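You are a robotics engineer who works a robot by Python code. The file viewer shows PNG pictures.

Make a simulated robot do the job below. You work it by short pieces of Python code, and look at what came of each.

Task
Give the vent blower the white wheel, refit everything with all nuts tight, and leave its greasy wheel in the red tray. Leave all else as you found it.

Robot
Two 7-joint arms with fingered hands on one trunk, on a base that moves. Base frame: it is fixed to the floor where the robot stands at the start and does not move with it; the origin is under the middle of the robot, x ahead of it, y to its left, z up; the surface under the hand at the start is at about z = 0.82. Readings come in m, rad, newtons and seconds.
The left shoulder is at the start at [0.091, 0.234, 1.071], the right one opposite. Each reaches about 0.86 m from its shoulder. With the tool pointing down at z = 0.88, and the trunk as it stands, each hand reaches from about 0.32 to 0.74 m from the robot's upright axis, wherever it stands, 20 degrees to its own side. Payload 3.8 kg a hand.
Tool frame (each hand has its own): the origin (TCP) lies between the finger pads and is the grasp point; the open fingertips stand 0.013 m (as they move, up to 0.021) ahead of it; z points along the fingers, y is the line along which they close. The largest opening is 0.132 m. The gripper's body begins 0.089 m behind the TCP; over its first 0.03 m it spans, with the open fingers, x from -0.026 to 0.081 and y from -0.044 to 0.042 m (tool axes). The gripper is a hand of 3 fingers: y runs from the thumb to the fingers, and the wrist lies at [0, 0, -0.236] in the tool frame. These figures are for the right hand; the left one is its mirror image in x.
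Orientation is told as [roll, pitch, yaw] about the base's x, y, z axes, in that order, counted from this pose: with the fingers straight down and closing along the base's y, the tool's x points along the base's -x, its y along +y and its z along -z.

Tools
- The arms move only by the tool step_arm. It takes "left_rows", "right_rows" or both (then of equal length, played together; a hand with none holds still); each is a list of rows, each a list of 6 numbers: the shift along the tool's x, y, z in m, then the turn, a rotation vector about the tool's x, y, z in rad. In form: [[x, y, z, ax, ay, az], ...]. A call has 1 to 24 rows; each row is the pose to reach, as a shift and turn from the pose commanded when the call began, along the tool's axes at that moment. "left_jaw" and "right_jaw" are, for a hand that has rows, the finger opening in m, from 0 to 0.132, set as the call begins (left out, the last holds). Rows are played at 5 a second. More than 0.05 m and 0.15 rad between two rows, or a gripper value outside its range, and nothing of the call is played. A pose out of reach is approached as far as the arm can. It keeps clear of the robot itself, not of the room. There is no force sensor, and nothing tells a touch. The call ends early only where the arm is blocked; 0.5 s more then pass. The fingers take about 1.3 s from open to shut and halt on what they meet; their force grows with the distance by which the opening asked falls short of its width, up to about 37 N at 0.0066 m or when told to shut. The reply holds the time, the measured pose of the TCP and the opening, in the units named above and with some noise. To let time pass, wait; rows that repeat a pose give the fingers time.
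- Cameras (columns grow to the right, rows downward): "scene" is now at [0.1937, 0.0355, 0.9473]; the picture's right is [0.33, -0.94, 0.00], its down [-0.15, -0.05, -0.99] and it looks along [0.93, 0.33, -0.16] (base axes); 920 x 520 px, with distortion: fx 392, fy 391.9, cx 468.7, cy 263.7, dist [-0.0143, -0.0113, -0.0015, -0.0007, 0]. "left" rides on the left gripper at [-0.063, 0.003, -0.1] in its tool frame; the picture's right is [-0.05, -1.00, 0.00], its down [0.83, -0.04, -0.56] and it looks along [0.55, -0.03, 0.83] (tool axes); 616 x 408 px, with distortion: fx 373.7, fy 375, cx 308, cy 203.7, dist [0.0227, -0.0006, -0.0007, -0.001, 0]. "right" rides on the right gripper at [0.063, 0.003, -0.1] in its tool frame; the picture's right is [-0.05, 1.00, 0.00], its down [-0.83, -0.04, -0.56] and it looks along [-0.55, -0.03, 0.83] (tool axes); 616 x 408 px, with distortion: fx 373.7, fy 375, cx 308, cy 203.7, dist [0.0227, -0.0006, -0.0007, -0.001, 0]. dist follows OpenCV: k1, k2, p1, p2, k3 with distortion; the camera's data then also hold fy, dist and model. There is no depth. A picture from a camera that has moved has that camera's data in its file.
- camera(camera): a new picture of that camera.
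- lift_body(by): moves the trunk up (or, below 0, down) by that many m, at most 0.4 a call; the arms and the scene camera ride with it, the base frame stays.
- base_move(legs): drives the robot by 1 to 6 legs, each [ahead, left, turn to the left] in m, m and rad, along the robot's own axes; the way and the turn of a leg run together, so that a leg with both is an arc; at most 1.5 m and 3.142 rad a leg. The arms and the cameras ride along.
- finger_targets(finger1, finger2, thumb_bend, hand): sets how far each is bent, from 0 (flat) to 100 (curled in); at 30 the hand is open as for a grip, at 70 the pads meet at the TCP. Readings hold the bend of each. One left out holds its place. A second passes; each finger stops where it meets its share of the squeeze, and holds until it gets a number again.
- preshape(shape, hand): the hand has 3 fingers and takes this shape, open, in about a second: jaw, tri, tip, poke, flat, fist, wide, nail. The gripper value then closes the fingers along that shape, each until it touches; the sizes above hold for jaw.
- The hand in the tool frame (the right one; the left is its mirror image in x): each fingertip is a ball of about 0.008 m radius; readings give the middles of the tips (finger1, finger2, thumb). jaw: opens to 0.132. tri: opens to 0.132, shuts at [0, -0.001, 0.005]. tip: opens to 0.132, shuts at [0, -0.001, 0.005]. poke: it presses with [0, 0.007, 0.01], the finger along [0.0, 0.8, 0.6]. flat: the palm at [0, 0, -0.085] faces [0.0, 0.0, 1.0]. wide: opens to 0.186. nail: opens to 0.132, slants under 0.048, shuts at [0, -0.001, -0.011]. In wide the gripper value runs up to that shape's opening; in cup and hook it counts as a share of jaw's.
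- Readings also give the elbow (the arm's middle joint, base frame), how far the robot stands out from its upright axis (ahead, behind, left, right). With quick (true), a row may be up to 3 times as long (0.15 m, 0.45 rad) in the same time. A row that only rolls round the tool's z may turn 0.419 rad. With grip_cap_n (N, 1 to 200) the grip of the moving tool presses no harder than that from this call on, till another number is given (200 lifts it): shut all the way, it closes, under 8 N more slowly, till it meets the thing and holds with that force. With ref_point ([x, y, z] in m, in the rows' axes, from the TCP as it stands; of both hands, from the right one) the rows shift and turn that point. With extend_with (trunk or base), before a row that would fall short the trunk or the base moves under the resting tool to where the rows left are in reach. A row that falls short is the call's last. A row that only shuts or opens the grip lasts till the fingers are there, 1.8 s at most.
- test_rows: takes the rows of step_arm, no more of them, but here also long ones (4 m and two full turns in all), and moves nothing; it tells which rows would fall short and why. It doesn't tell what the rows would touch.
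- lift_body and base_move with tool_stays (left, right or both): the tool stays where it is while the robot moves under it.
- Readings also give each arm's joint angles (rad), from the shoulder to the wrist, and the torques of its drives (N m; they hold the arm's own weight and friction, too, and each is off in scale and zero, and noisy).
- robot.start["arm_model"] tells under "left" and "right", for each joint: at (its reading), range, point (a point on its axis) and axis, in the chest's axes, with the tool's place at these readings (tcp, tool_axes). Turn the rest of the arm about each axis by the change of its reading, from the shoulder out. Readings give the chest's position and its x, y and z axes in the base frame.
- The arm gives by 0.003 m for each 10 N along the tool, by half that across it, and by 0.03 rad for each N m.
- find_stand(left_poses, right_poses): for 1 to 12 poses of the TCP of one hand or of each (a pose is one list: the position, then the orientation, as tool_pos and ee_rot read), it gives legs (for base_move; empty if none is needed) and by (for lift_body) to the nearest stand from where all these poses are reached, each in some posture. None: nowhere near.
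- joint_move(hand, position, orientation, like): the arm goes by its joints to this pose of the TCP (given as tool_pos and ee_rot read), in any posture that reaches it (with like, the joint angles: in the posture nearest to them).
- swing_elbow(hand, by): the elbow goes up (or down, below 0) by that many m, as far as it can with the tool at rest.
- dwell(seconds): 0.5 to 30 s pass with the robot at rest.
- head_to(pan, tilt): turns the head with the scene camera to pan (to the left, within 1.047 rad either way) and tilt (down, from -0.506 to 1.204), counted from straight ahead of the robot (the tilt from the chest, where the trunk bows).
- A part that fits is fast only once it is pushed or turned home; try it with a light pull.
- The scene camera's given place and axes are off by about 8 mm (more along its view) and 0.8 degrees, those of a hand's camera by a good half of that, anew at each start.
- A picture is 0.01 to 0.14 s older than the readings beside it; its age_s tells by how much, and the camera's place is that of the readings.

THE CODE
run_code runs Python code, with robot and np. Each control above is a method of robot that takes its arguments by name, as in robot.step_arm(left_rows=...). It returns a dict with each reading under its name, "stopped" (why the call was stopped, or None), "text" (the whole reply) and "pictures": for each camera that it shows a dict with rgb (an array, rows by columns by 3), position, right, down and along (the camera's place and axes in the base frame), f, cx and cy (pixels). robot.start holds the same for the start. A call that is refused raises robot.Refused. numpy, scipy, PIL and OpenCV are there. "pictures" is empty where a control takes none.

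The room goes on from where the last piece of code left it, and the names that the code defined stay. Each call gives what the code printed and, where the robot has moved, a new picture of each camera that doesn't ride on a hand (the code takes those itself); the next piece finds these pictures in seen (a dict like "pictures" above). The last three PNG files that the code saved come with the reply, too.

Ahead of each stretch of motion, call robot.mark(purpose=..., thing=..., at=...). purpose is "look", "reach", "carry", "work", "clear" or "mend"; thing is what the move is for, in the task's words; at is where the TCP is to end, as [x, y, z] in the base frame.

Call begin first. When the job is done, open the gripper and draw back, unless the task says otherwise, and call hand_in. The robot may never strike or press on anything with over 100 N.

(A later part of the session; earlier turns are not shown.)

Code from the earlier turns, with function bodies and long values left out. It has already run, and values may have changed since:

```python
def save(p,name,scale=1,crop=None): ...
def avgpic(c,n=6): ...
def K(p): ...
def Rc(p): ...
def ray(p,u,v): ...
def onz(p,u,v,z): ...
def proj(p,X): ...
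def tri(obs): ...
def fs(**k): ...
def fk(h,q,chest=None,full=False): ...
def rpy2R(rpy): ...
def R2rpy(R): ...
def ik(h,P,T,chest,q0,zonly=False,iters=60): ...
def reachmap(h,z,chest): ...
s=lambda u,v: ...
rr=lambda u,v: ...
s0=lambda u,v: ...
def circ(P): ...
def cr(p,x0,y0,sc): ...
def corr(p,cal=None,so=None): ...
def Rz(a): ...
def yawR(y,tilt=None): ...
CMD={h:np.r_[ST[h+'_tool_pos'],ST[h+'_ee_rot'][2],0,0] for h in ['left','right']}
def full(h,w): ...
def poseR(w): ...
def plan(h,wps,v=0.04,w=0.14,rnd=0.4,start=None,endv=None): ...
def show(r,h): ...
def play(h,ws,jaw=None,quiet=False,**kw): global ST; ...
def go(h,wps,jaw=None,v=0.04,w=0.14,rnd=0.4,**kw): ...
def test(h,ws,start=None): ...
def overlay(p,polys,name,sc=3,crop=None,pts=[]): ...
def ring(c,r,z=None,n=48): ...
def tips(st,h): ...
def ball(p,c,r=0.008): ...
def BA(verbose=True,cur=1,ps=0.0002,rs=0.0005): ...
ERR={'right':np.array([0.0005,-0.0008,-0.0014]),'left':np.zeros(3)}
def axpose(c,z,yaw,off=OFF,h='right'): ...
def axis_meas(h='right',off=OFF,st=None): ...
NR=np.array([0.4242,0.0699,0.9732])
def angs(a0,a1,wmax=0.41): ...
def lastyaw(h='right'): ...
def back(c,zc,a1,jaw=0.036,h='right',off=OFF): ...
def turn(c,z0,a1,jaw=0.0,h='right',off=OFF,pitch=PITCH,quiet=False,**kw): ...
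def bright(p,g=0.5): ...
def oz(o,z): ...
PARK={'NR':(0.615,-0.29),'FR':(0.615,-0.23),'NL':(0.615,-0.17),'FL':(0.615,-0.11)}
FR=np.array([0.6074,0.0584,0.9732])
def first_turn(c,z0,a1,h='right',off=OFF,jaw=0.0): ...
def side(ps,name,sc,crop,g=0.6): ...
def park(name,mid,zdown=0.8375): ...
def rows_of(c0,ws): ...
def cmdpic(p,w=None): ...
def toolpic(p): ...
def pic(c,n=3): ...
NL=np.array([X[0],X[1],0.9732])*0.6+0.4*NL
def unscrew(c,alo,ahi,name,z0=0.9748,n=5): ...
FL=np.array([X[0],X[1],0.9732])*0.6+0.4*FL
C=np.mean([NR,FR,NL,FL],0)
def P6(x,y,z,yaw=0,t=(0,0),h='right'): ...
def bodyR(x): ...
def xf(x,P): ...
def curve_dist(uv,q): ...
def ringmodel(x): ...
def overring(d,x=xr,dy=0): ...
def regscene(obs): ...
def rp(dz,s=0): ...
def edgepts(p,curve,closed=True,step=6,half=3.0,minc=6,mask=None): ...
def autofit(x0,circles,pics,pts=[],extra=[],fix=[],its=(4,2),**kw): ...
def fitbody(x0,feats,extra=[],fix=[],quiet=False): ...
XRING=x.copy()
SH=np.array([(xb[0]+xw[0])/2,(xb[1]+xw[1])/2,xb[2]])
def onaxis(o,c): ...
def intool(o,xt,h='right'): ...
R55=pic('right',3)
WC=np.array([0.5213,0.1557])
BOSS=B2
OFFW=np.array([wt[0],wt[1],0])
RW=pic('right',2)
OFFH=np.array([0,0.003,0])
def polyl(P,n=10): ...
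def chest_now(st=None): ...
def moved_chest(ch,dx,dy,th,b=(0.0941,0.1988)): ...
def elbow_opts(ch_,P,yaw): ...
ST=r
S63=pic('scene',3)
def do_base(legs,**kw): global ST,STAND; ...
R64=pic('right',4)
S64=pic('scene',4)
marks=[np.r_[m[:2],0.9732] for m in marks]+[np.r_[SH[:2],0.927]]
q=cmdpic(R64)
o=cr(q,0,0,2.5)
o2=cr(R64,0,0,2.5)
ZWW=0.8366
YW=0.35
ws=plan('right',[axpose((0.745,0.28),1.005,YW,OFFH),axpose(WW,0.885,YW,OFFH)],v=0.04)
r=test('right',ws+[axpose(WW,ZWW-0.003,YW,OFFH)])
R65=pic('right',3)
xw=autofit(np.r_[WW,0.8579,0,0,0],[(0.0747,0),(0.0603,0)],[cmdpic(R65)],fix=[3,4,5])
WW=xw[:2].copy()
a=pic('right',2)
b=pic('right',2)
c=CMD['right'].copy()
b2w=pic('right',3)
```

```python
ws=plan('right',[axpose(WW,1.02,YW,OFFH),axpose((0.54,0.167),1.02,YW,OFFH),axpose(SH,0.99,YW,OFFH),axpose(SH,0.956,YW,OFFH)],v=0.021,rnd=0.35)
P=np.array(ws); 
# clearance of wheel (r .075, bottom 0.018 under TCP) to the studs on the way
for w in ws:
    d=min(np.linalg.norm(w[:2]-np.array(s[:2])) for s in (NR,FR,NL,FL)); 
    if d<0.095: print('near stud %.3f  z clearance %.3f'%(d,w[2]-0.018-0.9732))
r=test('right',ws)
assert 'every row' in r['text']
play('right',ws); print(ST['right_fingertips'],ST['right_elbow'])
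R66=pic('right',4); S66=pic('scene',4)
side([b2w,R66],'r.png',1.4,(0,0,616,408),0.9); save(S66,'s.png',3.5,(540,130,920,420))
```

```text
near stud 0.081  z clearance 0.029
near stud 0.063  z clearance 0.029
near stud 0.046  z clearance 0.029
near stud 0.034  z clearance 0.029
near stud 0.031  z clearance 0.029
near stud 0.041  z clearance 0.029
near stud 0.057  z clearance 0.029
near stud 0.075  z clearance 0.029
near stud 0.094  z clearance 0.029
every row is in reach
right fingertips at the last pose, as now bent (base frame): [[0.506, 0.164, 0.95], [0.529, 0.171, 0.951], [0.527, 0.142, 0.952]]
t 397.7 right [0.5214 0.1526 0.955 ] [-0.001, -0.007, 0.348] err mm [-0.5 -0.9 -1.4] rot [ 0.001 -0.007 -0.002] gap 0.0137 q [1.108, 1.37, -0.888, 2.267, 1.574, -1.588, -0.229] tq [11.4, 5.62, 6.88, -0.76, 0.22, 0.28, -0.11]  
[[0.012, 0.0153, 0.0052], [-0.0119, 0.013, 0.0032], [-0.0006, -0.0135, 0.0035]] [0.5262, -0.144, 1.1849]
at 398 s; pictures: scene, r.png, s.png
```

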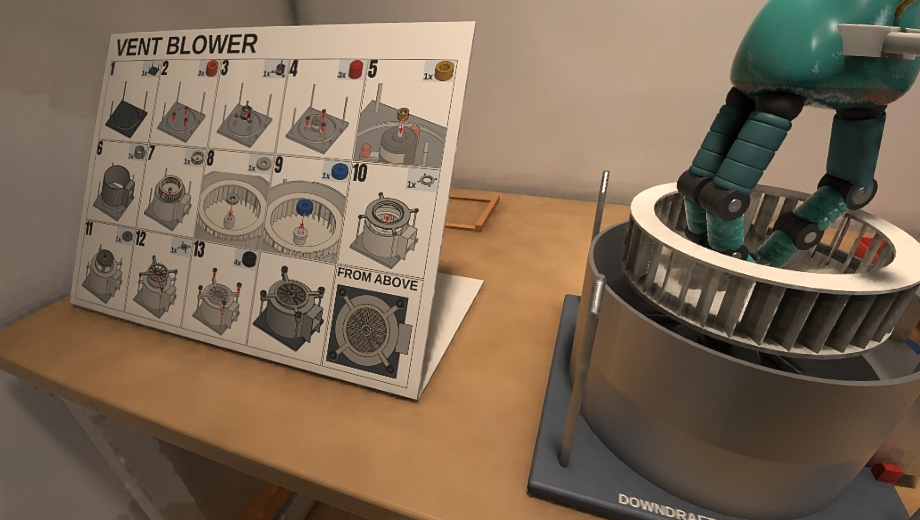

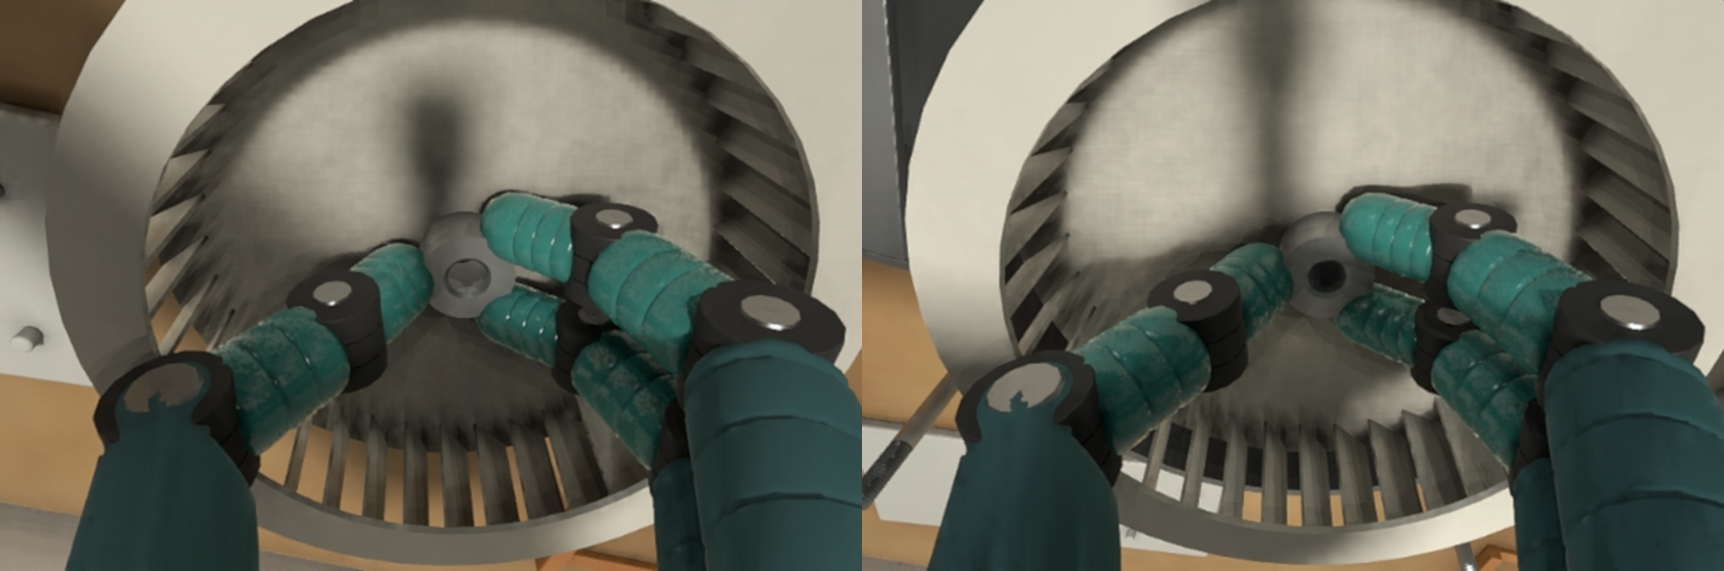

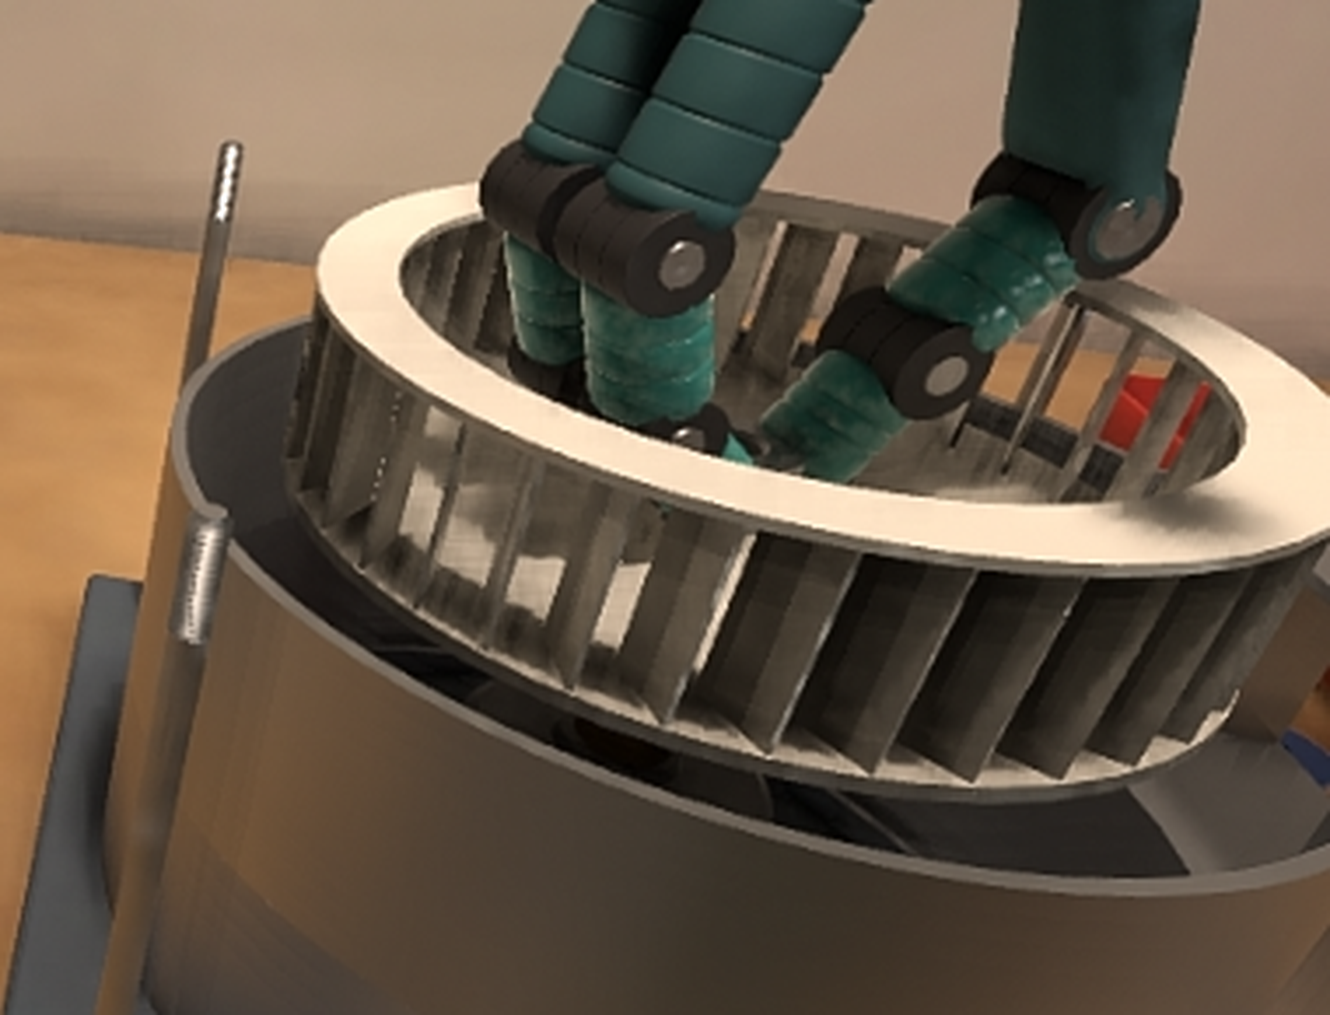

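```python
x0=np.r_[SH[:2],0.9765,0,0,0]
circ=[(0.0747,0),(0.0603,0)]
xa=autofit(x0,circ+[(0.0107,-0.0238)],[cmdpic(R66)],its=(6,3,2))
xb=autofit(x0,circ,[S66],its=(6,3,2))
xc=autofit(xa,circ,[S66,cmdpic(R66)],its=(3,2))
xh=autofit(np.r_[C[:2],0.9405,0,0,0],[(0.095,0),(0.098,0)],[S66],fix=[2,3,4,5],its=(2,))
xh0=autofit(np.r_[C[:2],0.9405,0,0,0],[(0.095,0),(0.098,0)],[S63],fix=[2,3,4,5],its=(2,))
xh1=autofit(np.r_[C[:2],0.9405,0,0,0],[(0.095,0),(0.098,0)],[cmdpic(R64)],fix=[2,3,4,5],its=(2,))
for x in (xa,xb,xc): print('bore bottom',xf(x,[0,0,-0.038])[0],'hub top',xf(x,[0,0,-0.0238])[0],'tilt',x[3:5])
overlay(cmdpic(R66),[xf(xc,ring([0,0,z],r)) for r,z in circ+[(0.0107,-0.0238),(0.005,-0.0238)]],'r.png',2.5,None,marks)
overlay(S66,[xf(xc,ring([0,0,z],r)) for r,z in circ+[(0.0747,-0.038)]]+[ring(C,0.098,0.9405)],'s.png',3.5,(540,130,920,420),marks)
```

```text
pose [ 0.5203  0.1572  0.9775 -0.0165 -0.0154 -0.0021] {} med 0.50 max 6.6
pose [ 0.52    0.1575  0.9777 -0.0199 -0.0167 -0.111 ] {} med 0.52 max 4.4
pose [ 0.5199  0.1576  0.9779 -0.0199 -0.0135 -0.1079] {} med 0.38 max 2.7
185 pts
pose [ 0.5175  0.1578  0.9776 -0.0203 -0.019   0.0072] {} med 0.19 max 9.7
pose [ 0.5173  0.1579  0.9777 -0.0197 -0.0185 -0.098 ] {} med 0.17 max 3.3
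pose [ 0.5174  0.1578  0.9776 -0.0204 -0.0185 -0.1342] {} med 0.15 max 2.3
130 pts
pose [ 0.5197  0.1577  0.9776 -0.0244 -0.0206 -0.1102] {} med 0.73 max 4.4
pose [ 0.5197  0.1577  0.9774 -0.0248 -0.0256 -0.2553] {} med 0.71 max 2.8
287 pts
pose [ 0.5213  0.1553  0.9405  0.      0.     -0.    ] {} med 0.15 max 2.8
149 pts
pose [ 0.5215  0.1552  0.9405 -0.      0.     -0.    ] {} med 0.36 max 3.3
165 pts
pose [ 0.5214  0.1554  0.9405 -0.      0.      0.    ] {} med 0.26 max 2.3
110 pts
bore bottom [0.5205 0.1568 0.9399] hub top [0.5203 0.1571 0.9541] tilt [-0.0199 -0.0135]
bore bottom [0.5181 0.157  0.9397] hub top [0.5178 0.1573 0.9539] tilt [-0.0204 -0.0185]
bore bottom [0.5206 0.1567 0.9395] hub top [0.5203 0.1571 0.9537] tilt [-0.0248 -0.0256]
at 398 s; pictures: r.png, s.png
```

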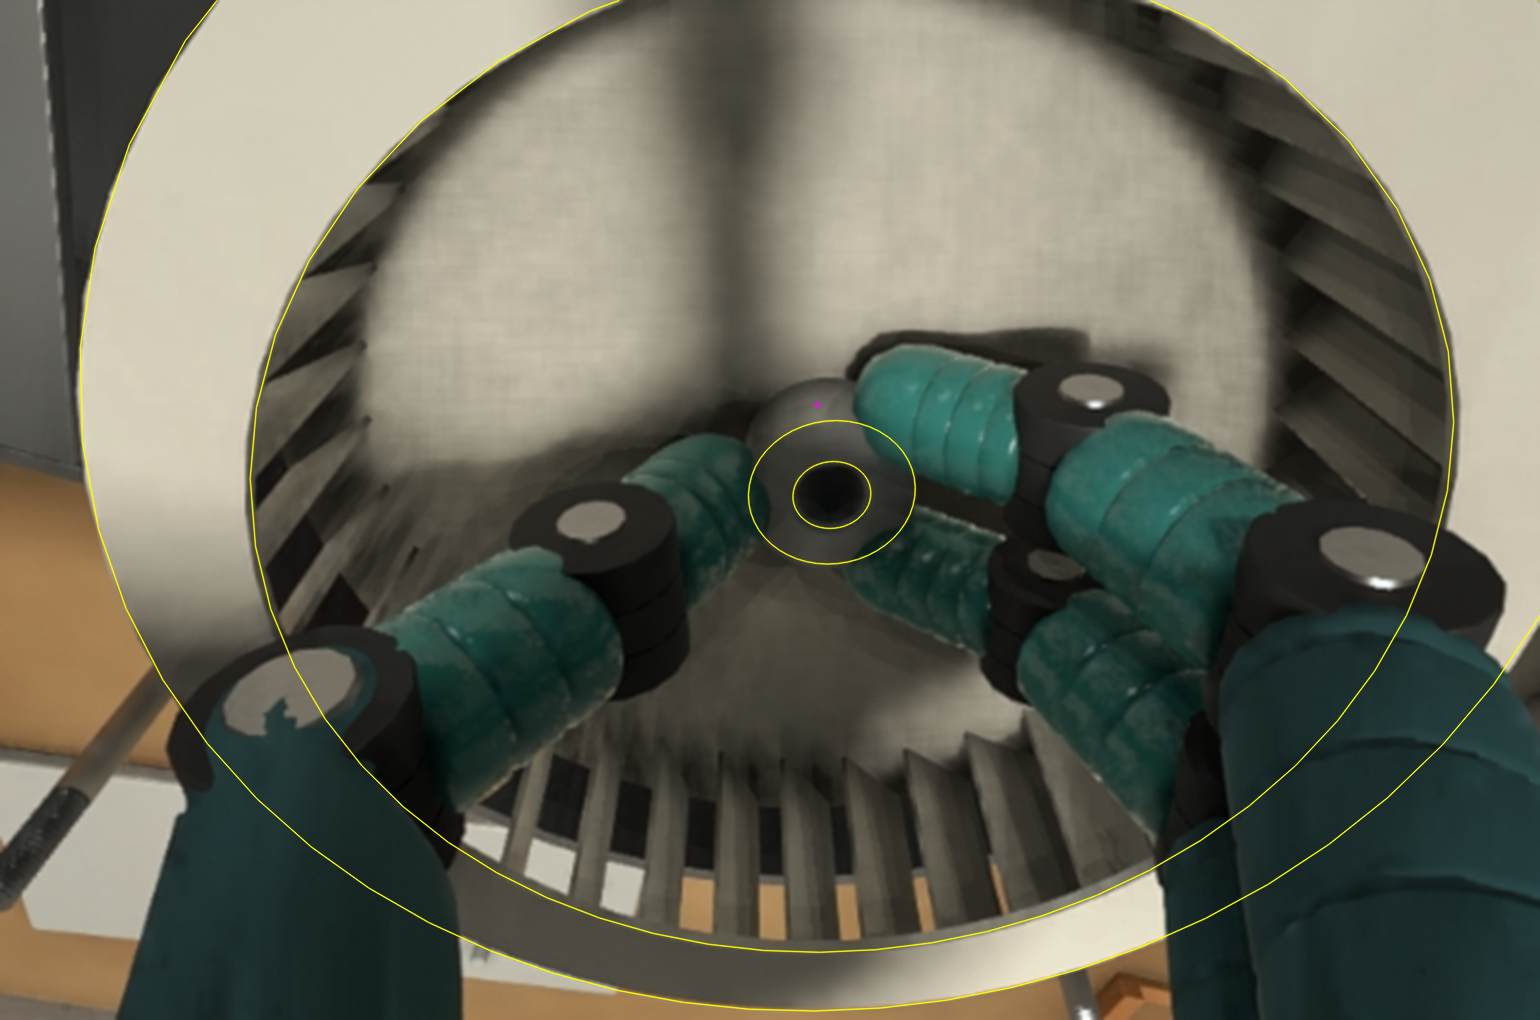

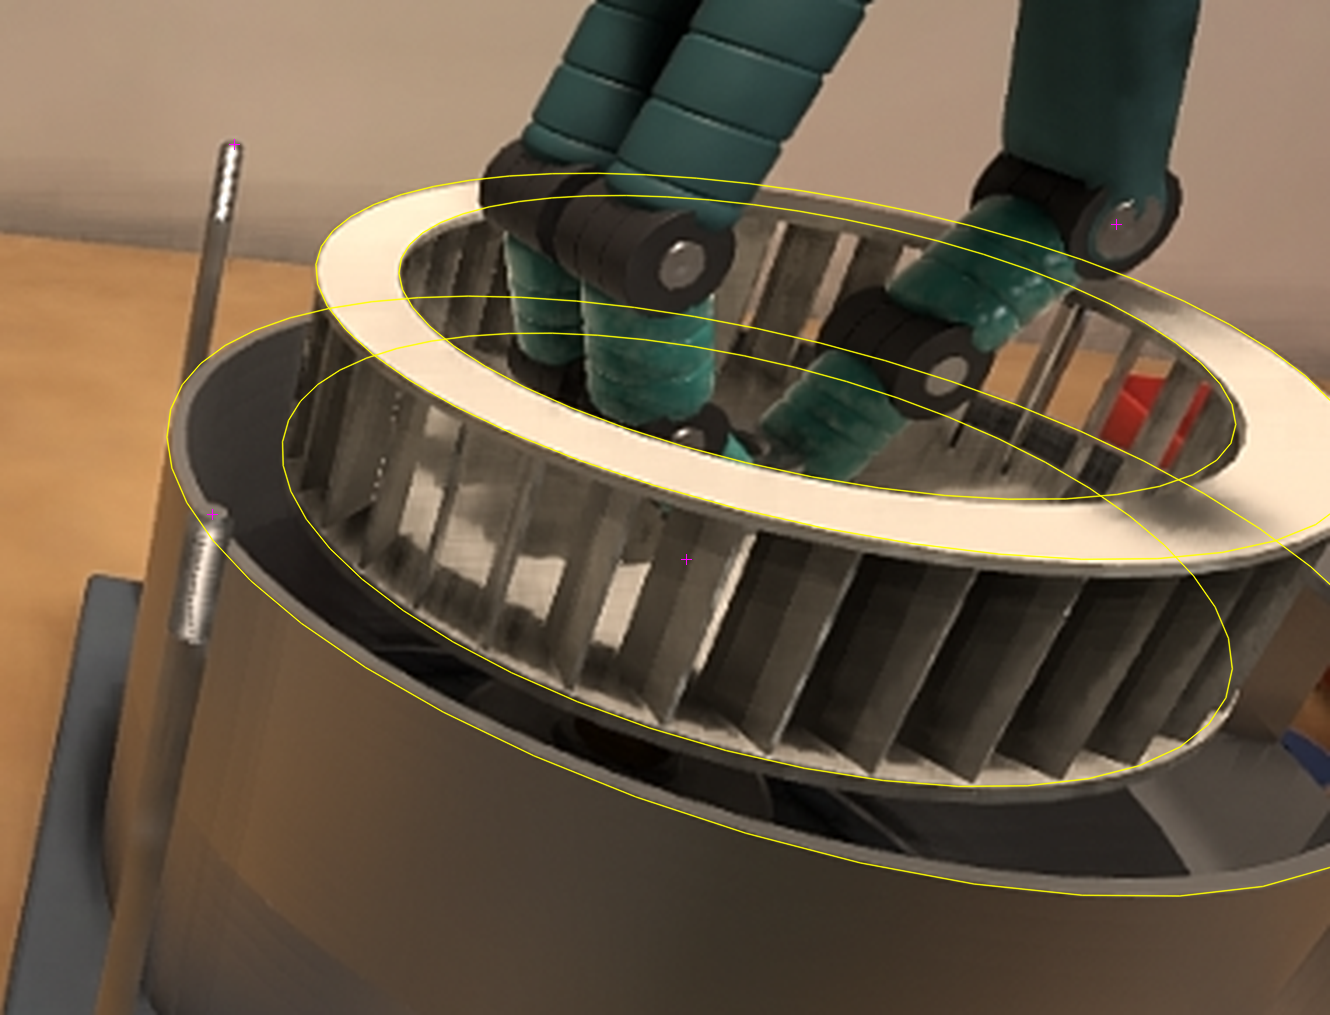

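```python
robot.mark(purpose='work',thing='white wheel',at=[SH[0],SH[1],0.9125])
c=CMD['right'].copy(); c[:2]+=[0.0012,-0.0006]; c[4:6]=[0.012,0.012]
def atz(c,z): w=c.copy(); w[2]=z-ERR['right'][2]; return w
play('right',[atz(c,z) for z in (0.950,0.945,0.9415,0.938)])
R67=pic('right',3); S67=pic('scene',3)
xa2=autofit(xa+[0,0,-0.018,0.01,0.01,0],circ+[(0.0107,-0.0238)],[cmdpic(R67)],its=(6,3))
xb2=autofit(xb+[0,0,-0.018,0.01,0.01,0],circ,[S67],its=(6,3))
side([R66,R67],'r.png',4,(250,110,410,270),0.6)
```

```text
t 398.7 right [0.5249 0.1527 0.9367] [0.011, -0.001, 0.353] err mm [ 1.8 -0.2 -1.7] rot [-0.001 -0.009  0.003] gap 0.0137 q [1.063, 1.367, -0.904, 2.255, 1.532, -1.545, -0.257] tq [11.22, 5.87, 7.14, -0.19, -0.01, 0.32, -0.12]  
pose [ 0.5215  0.1566  0.96   -0.0056  0.0014 -0.4608] {} med 0.67 max 17.5
pose [ 0.5214  0.1567  0.96   -0.0072  0.0011 -0.4619] {} med 0.41 max 3.5
193 pts
pose [ 0.5199  0.1562  0.9586 -0.0074 -0.0084 -0.1231] {} med 0.20 max 6.8
pose [ 0.5199  0.1561  0.9586 -0.0077 -0.0076 -0.148 ] {} med 0.19 max 3.3
146 pts
at 399 s; pictures: scene, r.png
```

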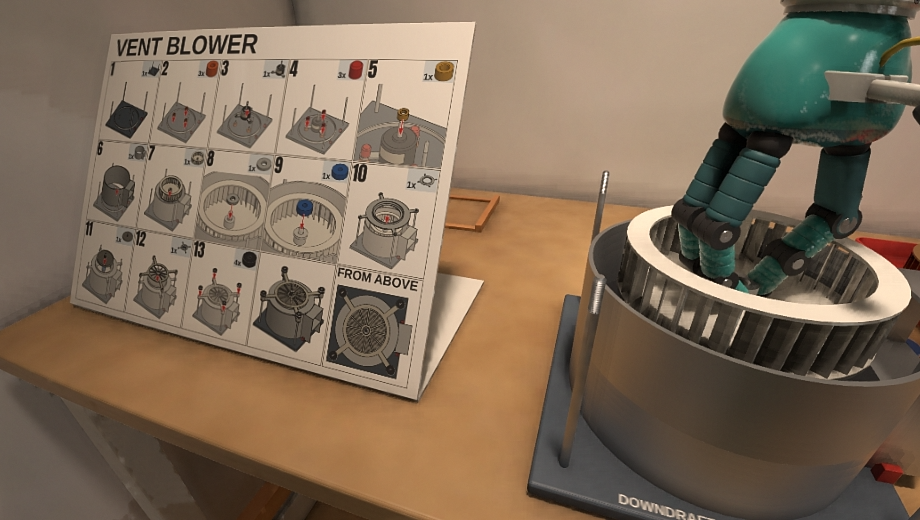

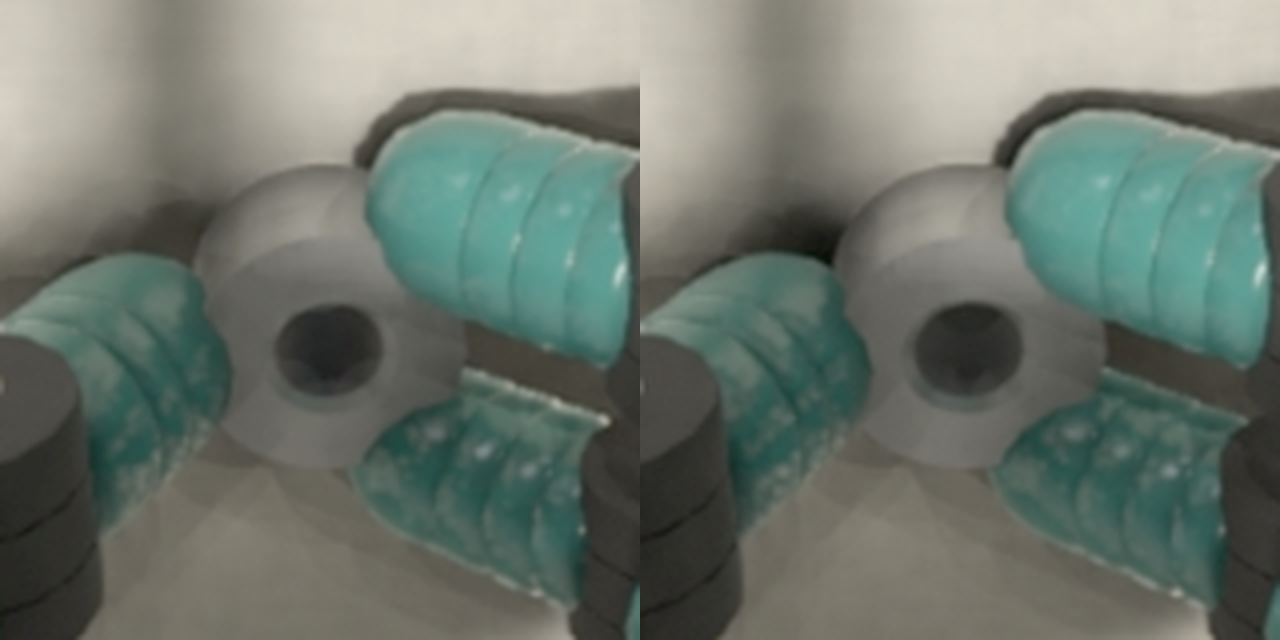

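```python
play('right',[atz(c,z) for z in (0.932,0.924,0.917,0.9135,0.9115)])
R68=pic('right',3); S68=pic('scene',3)
xa3=autofit(np.r_[SH[:2],0.9345,0,0,0],circ+[(0.0107,-0.0238)],[cmdpic(R68)],its=(6,3))
xb3=autofit(np.r_[SH[:2],0.9345,0,0,0],circ,[S68],its=(4,2))
side([R67,R68],'r.png',4,(250,110,410,270),0.6)
overlay(S68,[ring(SH,r,0.9345) for r in (0.0603,0.0747)],'s.png',3.5,(540,130,920,420),marks)
```

```text
t 399.9 right [0.5243 0.1525 0.912 ] [0.011, -0.002, 0.353] err mm [ 1.2 -0.4  0.1] rot [-0.001 -0.01   0.003] gap 0.0138 q [1.019, 1.344, -0.934, 2.246, 1.466, -1.511, -0.258] tq [9.71, 5.48, 5.57, -0.05, -0.14, 0.39, -0.08]  
pose [ 0.5218  0.1563  0.9337 -0.0011  0.0116 -0.0221] {} med 0.40 max 8.1
pose [ 0.5218  0.1563  0.9337 -0.0009  0.0125 -0.1174] {} med 0.36 max 3.0
201 pts
pose [ 0.5201  0.1561  0.9349 -0.0007  0.0031 -0.003 ] {} med 0.19 max 4.5
pose [ 0.5201  0.1561  0.9349 -0.0005  0.0036 -0.0204] {} med 0.18 max 2.3
143 pts
at 400 s; pictures: scene, r.png, s.png
```

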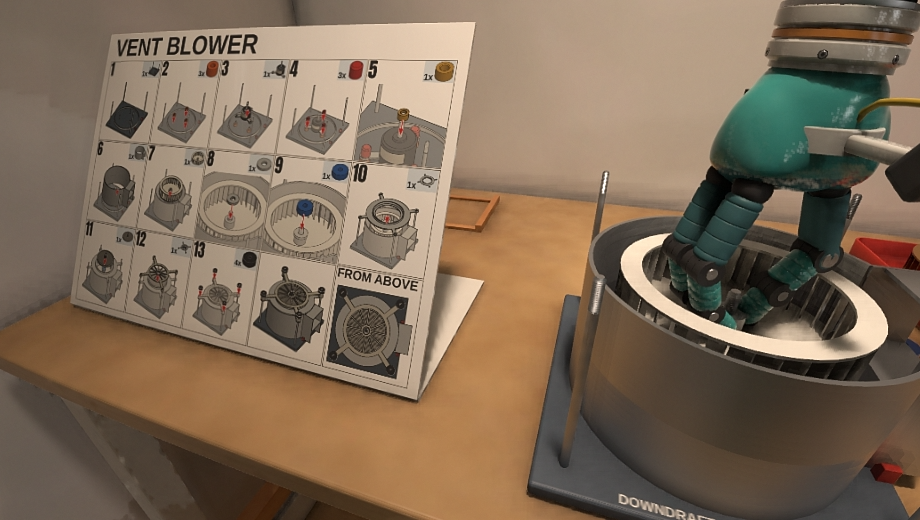

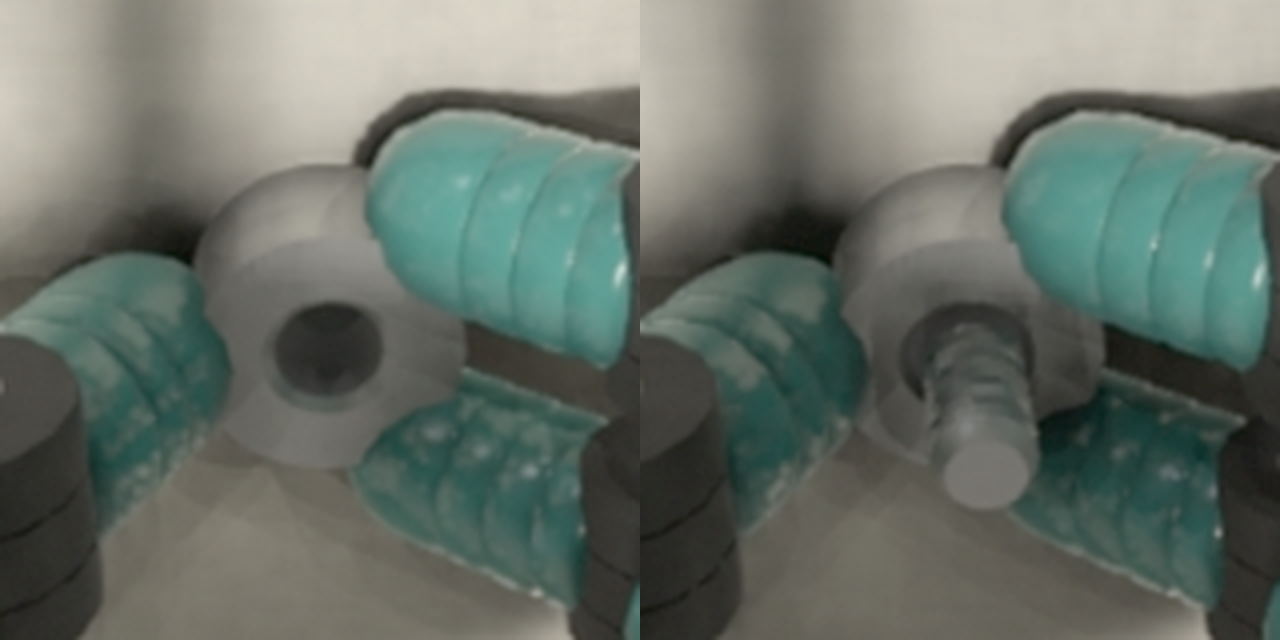

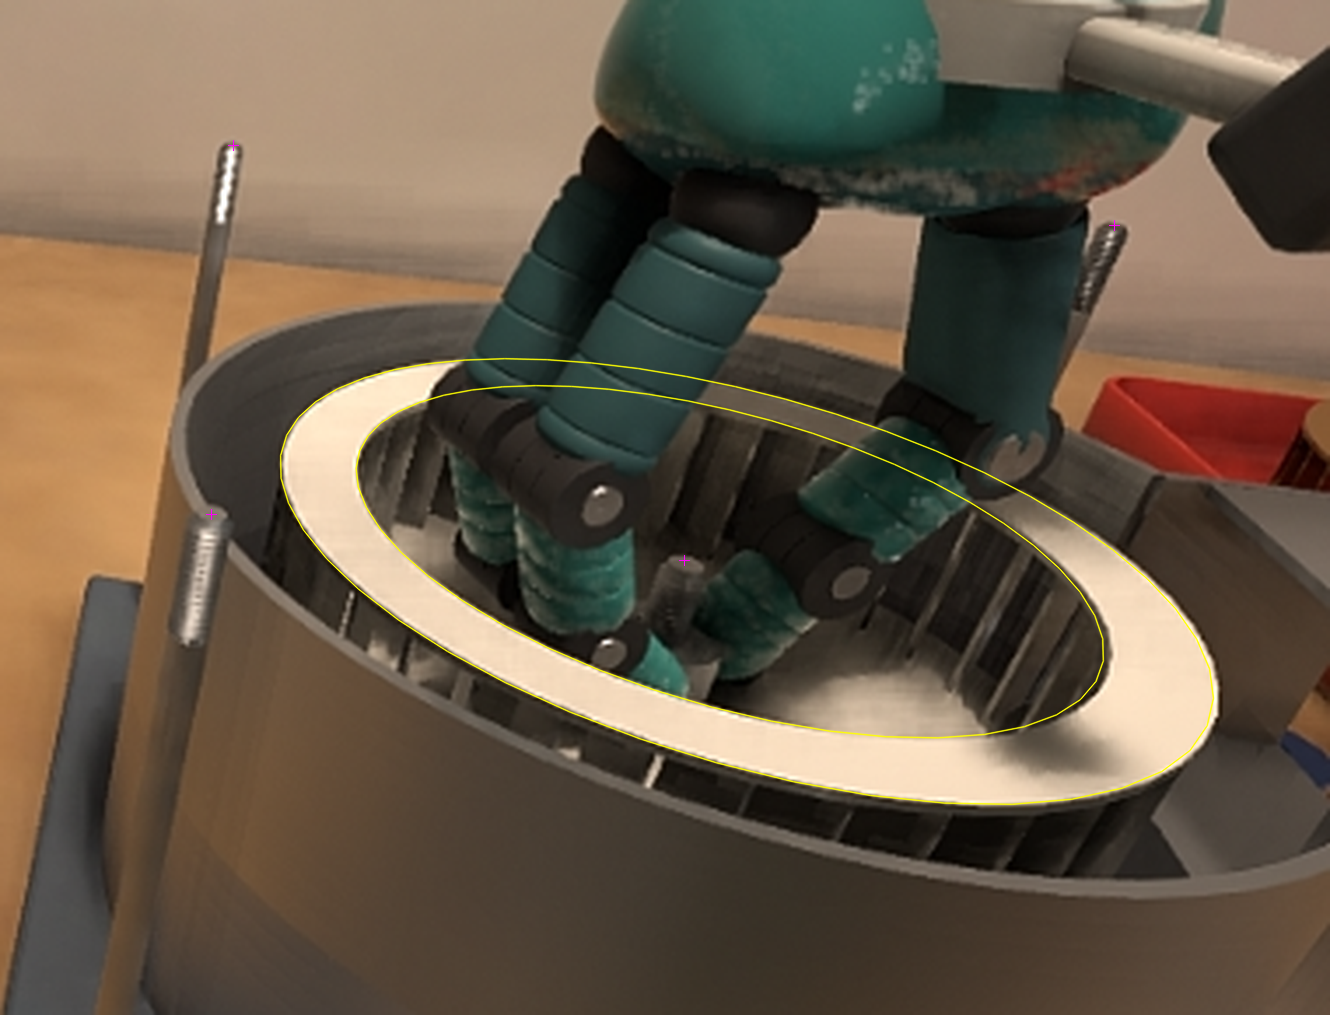

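```python
robot.mark(purpose='clear',thing='white wheel',at=[SH[0],SH[1],1.01])
c=CMD['right'].copy(); top=axpose((0.535,0.15),1.012,0.35,OFFH)
play('right',[c,c+[0,0,0.006,0,0,0],c+[0,0,0.025,0,0,0]]+plan('right',[c+[0,0,0.06,0,0,0],top],start=c+[0,0,0.025,0,0,0],v=0.035),jaw=0.032)
R69=pic('right',3); S69=pic('scene',3)
xb4=autofit(np.r_[SH[:2],0.9345,0,0,0],circ,[S69],its=(4,2))
robot.mark(purpose='reach',thing='washer',at=[BOSS[0],BOSS[1],0.841])
do_base([[0,0,-0.548]])
R70=pic('right',4); S70=pic('scene',4)
overlay(bright(S70,0.8),[ring(C,0.098,0.9405),ring(SH,0.0747,0.9345)],'s.png',2,(130,100,920,520),marks)
overlay(cmdpic(bright(R70,0.8)),ringmodel(XRING)+[ring(p,0.0138,0.8355) for p in PARK.values()],'r.png',2.5)
save(R69,'w.png',1.5)
```

```text
t 402.8 right [0.5358 0.147  1.0119] [0.0, -0.004, 0.352] err mm [-0.1 -0.2 -0.5] rot [ 0.001 -0.004  0.002] gap 0.0326 q [1.189, 1.421, -0.806, 2.211, 1.717, -1.676, -0.297] tq [11.32, 5.11, 6.52, -1.06, 0.04, 0.22, -0.08]  
pose [ 0.52    0.1561  0.9349 -0.0008  0.0031 -0.0034] {} med 0.20 max 2.5
pose [ 0.52    0.1561  0.9349 -0.0009  0.0027  0.0483] {} med 0.16 max 2.4
154 pts
[0.0944 0.1946 0.545 ] [0.0959 0.1991 0.003 ] None []
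t 404.5 left [0.4559 0.5149 1.1935] [0.001, 0.002, 0.003] err mm [-4.  -4.4  0.9] rot [ 0.001  0.002 -0.002] gap 0.132 q [1.63, 1.494, -0.819, 1.873, -1.126, 2.011, -0.665] tq [11.38, 3.78, 7.87, -2.49, -0.07, -0.09, -0.02]  
t 404.5 right [ 0.447  -0.0747  1.0115] [0.001, -0.006, -0.191] err mm [-2.7 -5.4 -0.9] rot [-0.    -0.006  0.001] gap 0.0327 q [1.189, 1.422, -0.805, 2.211, 1.717, -1.674, -0.297] tq [11.09, 4.97, 6.44, -1.63, 0.06, 0.09, -0.12]  
[0.449, 0.28, 0.575, 0.585] [0.2719, 0.7052, 1.2914] [0.2832, -0.3232, 1.2111]
at 405 s; pictures: scene, s.png, r.png, w.png
```

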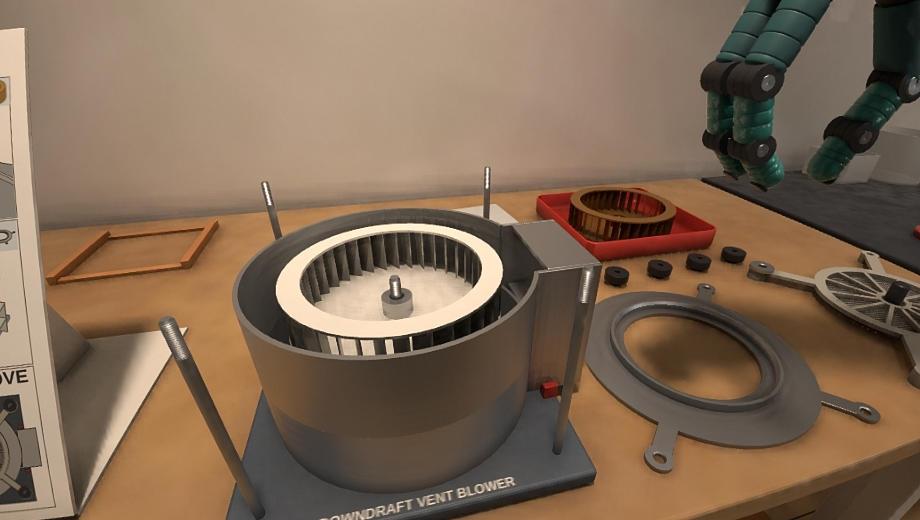

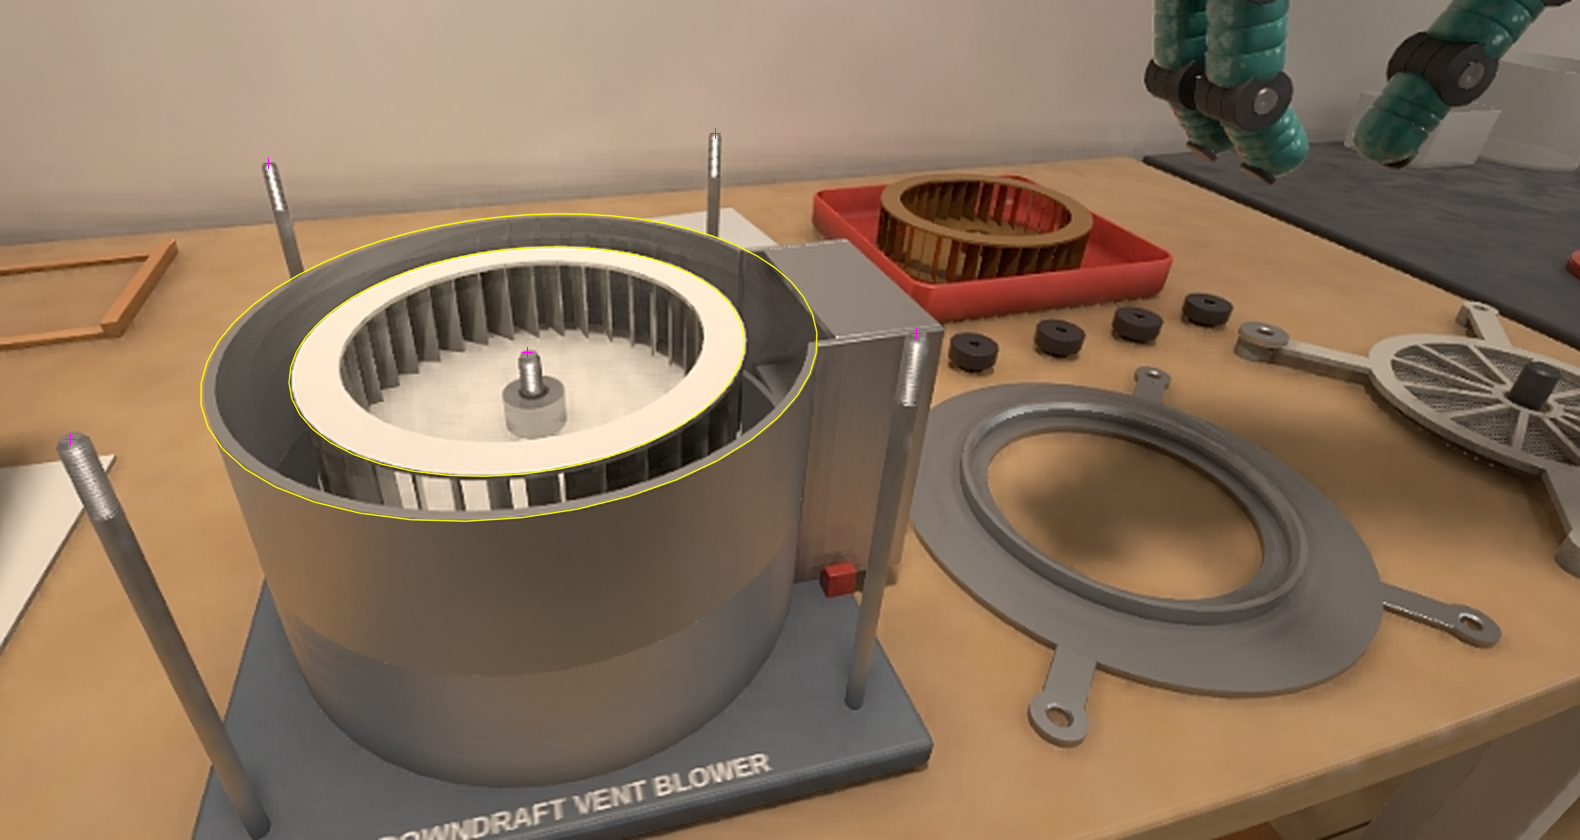

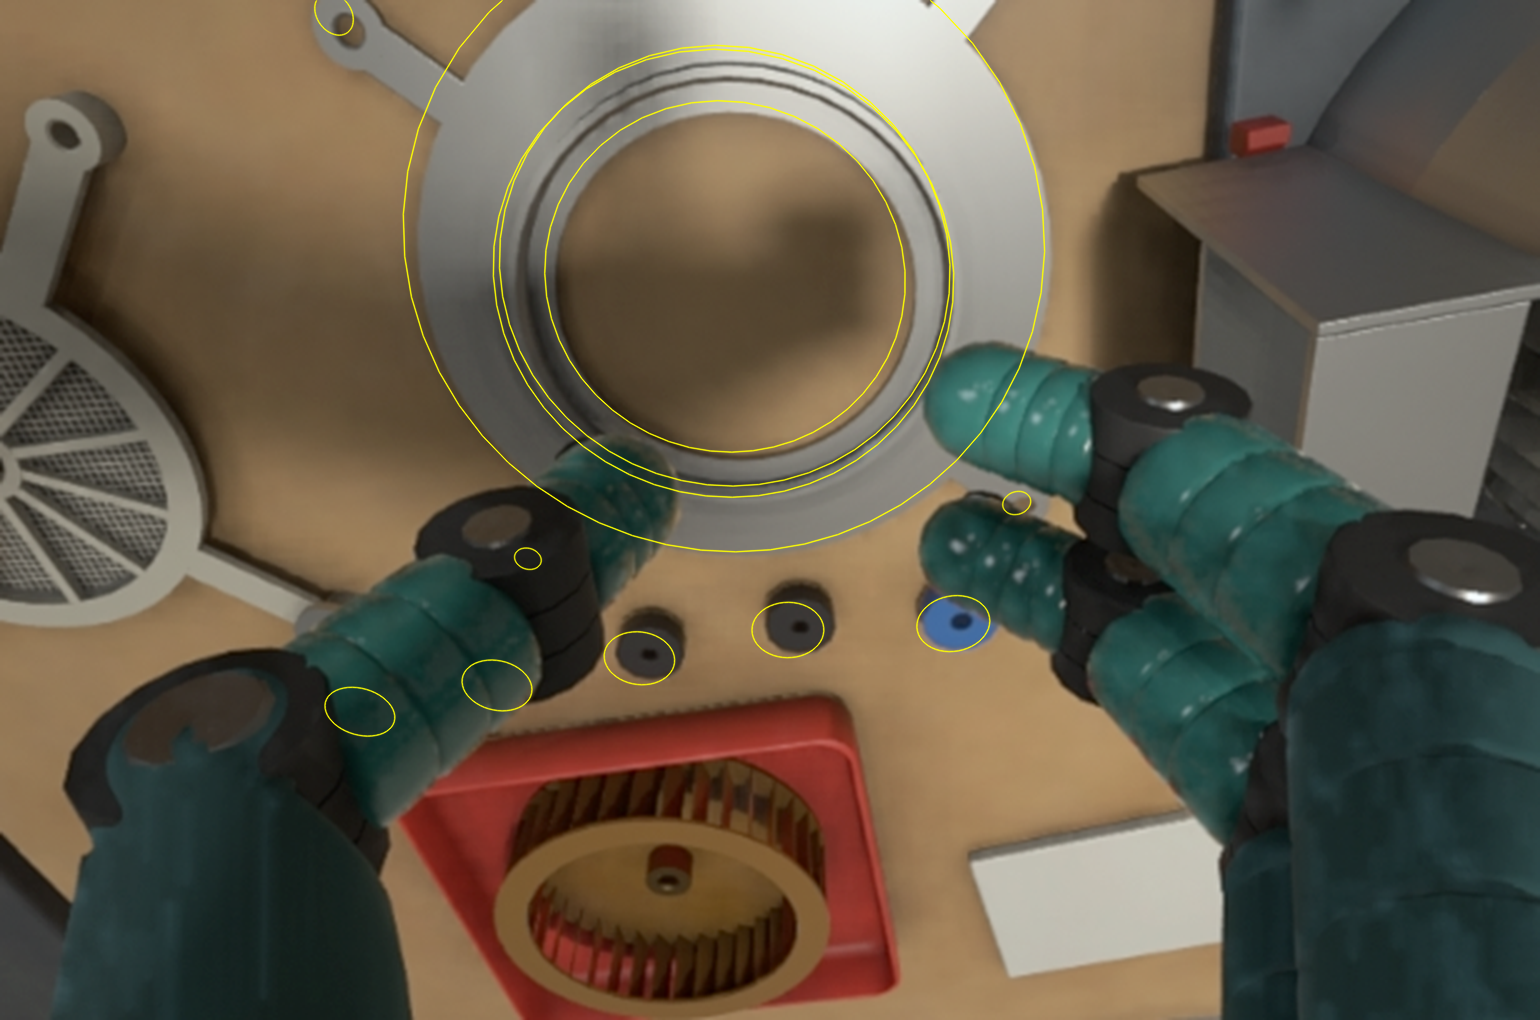

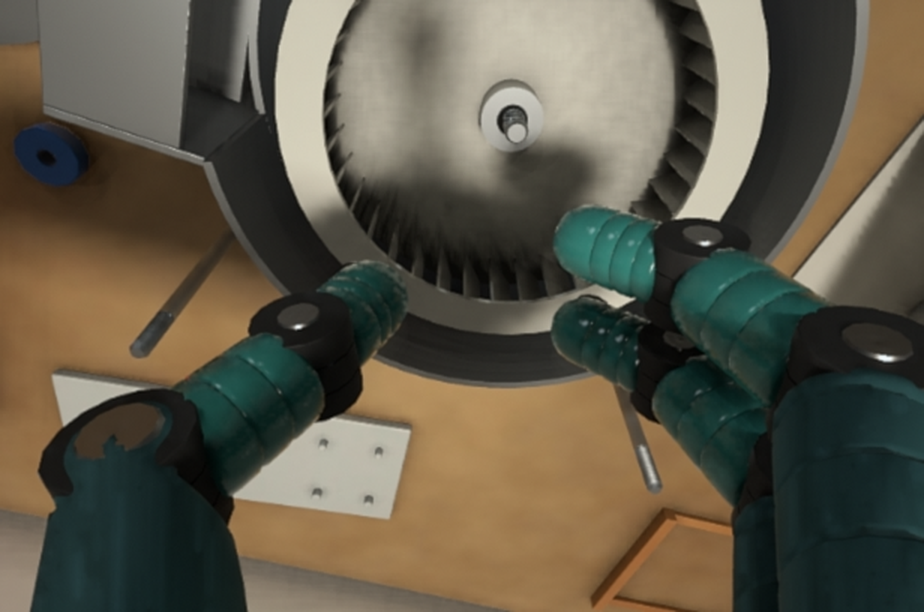

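```python
for h in CMD: CMD[h][:2]+=[-0.003,-0.0048]
ws=plan('right',[axpose(BOSS,0.915,0.44,OFFW),axpose(BOSS,0.8660,0.44,OFFW)],v=0.04)
r=test('right',ws); assert 'every row' in r['text']
play('right',ws,jaw=0.034)
R71=pic('right',3)
wc=[(0.0131,0),(0.005,0)]
x1=autofit(np.r_[BOSS[:2],0.8373,0,0,0],wc[:1],[cmdpic(R71)],fix=[3,4,5],its=(6,3),step=3)
x1=autofit(np.r_[x1[:2],0.8373,0,0,0],wc[:1],[cmdpic(R71)],fix=[2,3,4,5],its=(3,),step=3)
x0_=autofit(np.r_[BOSS[:2],0.8373,0,0,0],wc[:1],[cmdpic(RW)],fix=[2,3,4,5],its=(4,2),step=3)
overlay(cmdpic(bright(R71,0.8)),[ring(x1,0.0131),ring(x1,0.005)],'r.png',4,(200,70,450,290))
```

```text
every row is in reach
right fingertips at the last pose, as now bent (base frame): [[0.554, -0.27, 0.861], [0.575, -0.26, 0.861], [0.585, -0.31, 0.862]]
t 407.1 right [ 0.5742 -0.2891  0.8659] [-0.003, -0.009, 0.44] err mm [ 0.1 -1.1 -0.5] rot [ 0.001 -0.009 -0.   ] gap 0.0343 q [0.953, 1.318, -0.918, 1.332, 1.51, -1.403, -1.801] tq [12.35, 9.78, 7.2, 0.13, 0.1, 0.23, -0.07]  
pose [ 0.574  -0.2851  0.8345 -0.      0.     -0.    ] {} med 0.12 max 3.9
pose [ 0.574  -0.2851  0.8345 -0.      0.     -0.    ] {} med 0.12 max 3.1
58 pts
pose [ 0.573  -0.2856  0.8373 -0.      0.     -0.    ] {} med 0.43 max 1.2
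49 pts
pose [ 0.5719 -0.2851  0.8373 -0.      0.      0.    ] {} med 0.53 max 2.0
pose [ 0.5718 -0.2851  0.8373 -0.      0.     -0.    ] {} med 0.57 max 1.9
58 pts
at 407 s; pictures: scene, r.png
```

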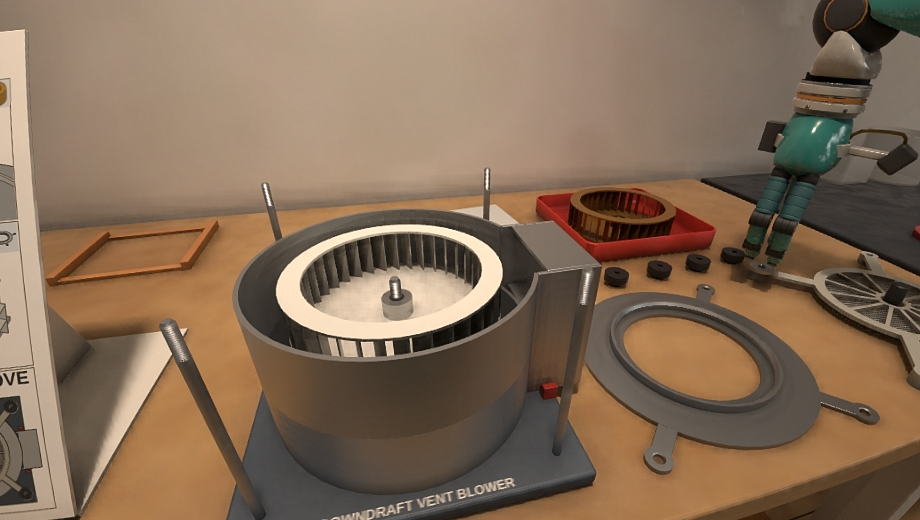

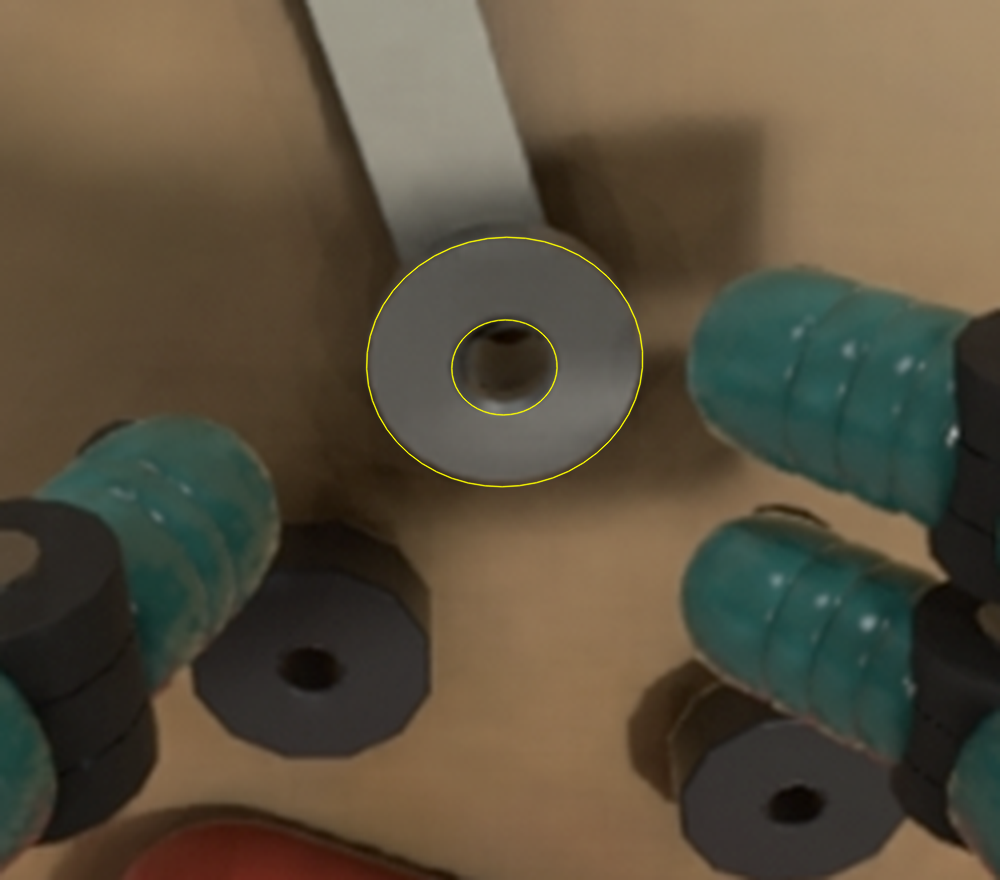

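```python
xr=autofit(np.r_[WC,0.9145,0,0,0],wc[:1],[cmdpic(R55)],fix=[3,4,5],its=(4,2),step=3)
xr2=autofit(np.r_[BOSS[:2],0.8373,0,0,0],wc[:1],[cmdpic(RW)],fix=[3,4,5],its=(4,2),step=3)
xr3=autofit(np.r_[BOSS[:2],0.8373,0,0,0],wc[:1],[cmdpic(R71)],fix=[3,4,5],its=(4,2),step=3)
o=cr(cmdpic(R71),200,70,4); print(oz(o(310,668),0.8355),oz(o(797,803),0.8355))
o=cr(cmdpic(RW),200,70,4); print(oz(o(319,666),0.8355),oz(o(803,801),0.8355))
```

```text
pose [ 0.5223  0.1551  0.9125  0.      0.     -0.    ] {} med 0.08 max 0.3
pose [ 0.5223  0.1551  0.9125  0.      0.     -0.    ] {} med 0.08 max 0.3
60 pts
pose [ 0.5736 -0.2843  0.834  -0.      0.      0.    ] {} med 0.11 max 3.3
pose [ 0.5737 -0.2843  0.8338 -0.      0.      0.    ] {} med 0.09 max 1.8
55 pts
pose [ 0.574  -0.2851  0.8345 -0.      0.     -0.    ] {} med 0.12 max 3.9
pose [ 0.5741 -0.2851  0.8345 -0.      0.     -0.    ] {} med 0.10 max 0.4
57 pts
[ 0.6154 -0.2904  0.8355] [ 0.6126 -0.2311  0.8355]
[ 0.6148 -0.2895  0.8355] [ 0.612  -0.2306  0.8355]
at 407 s; pictures: none, as the robot has not moved
```

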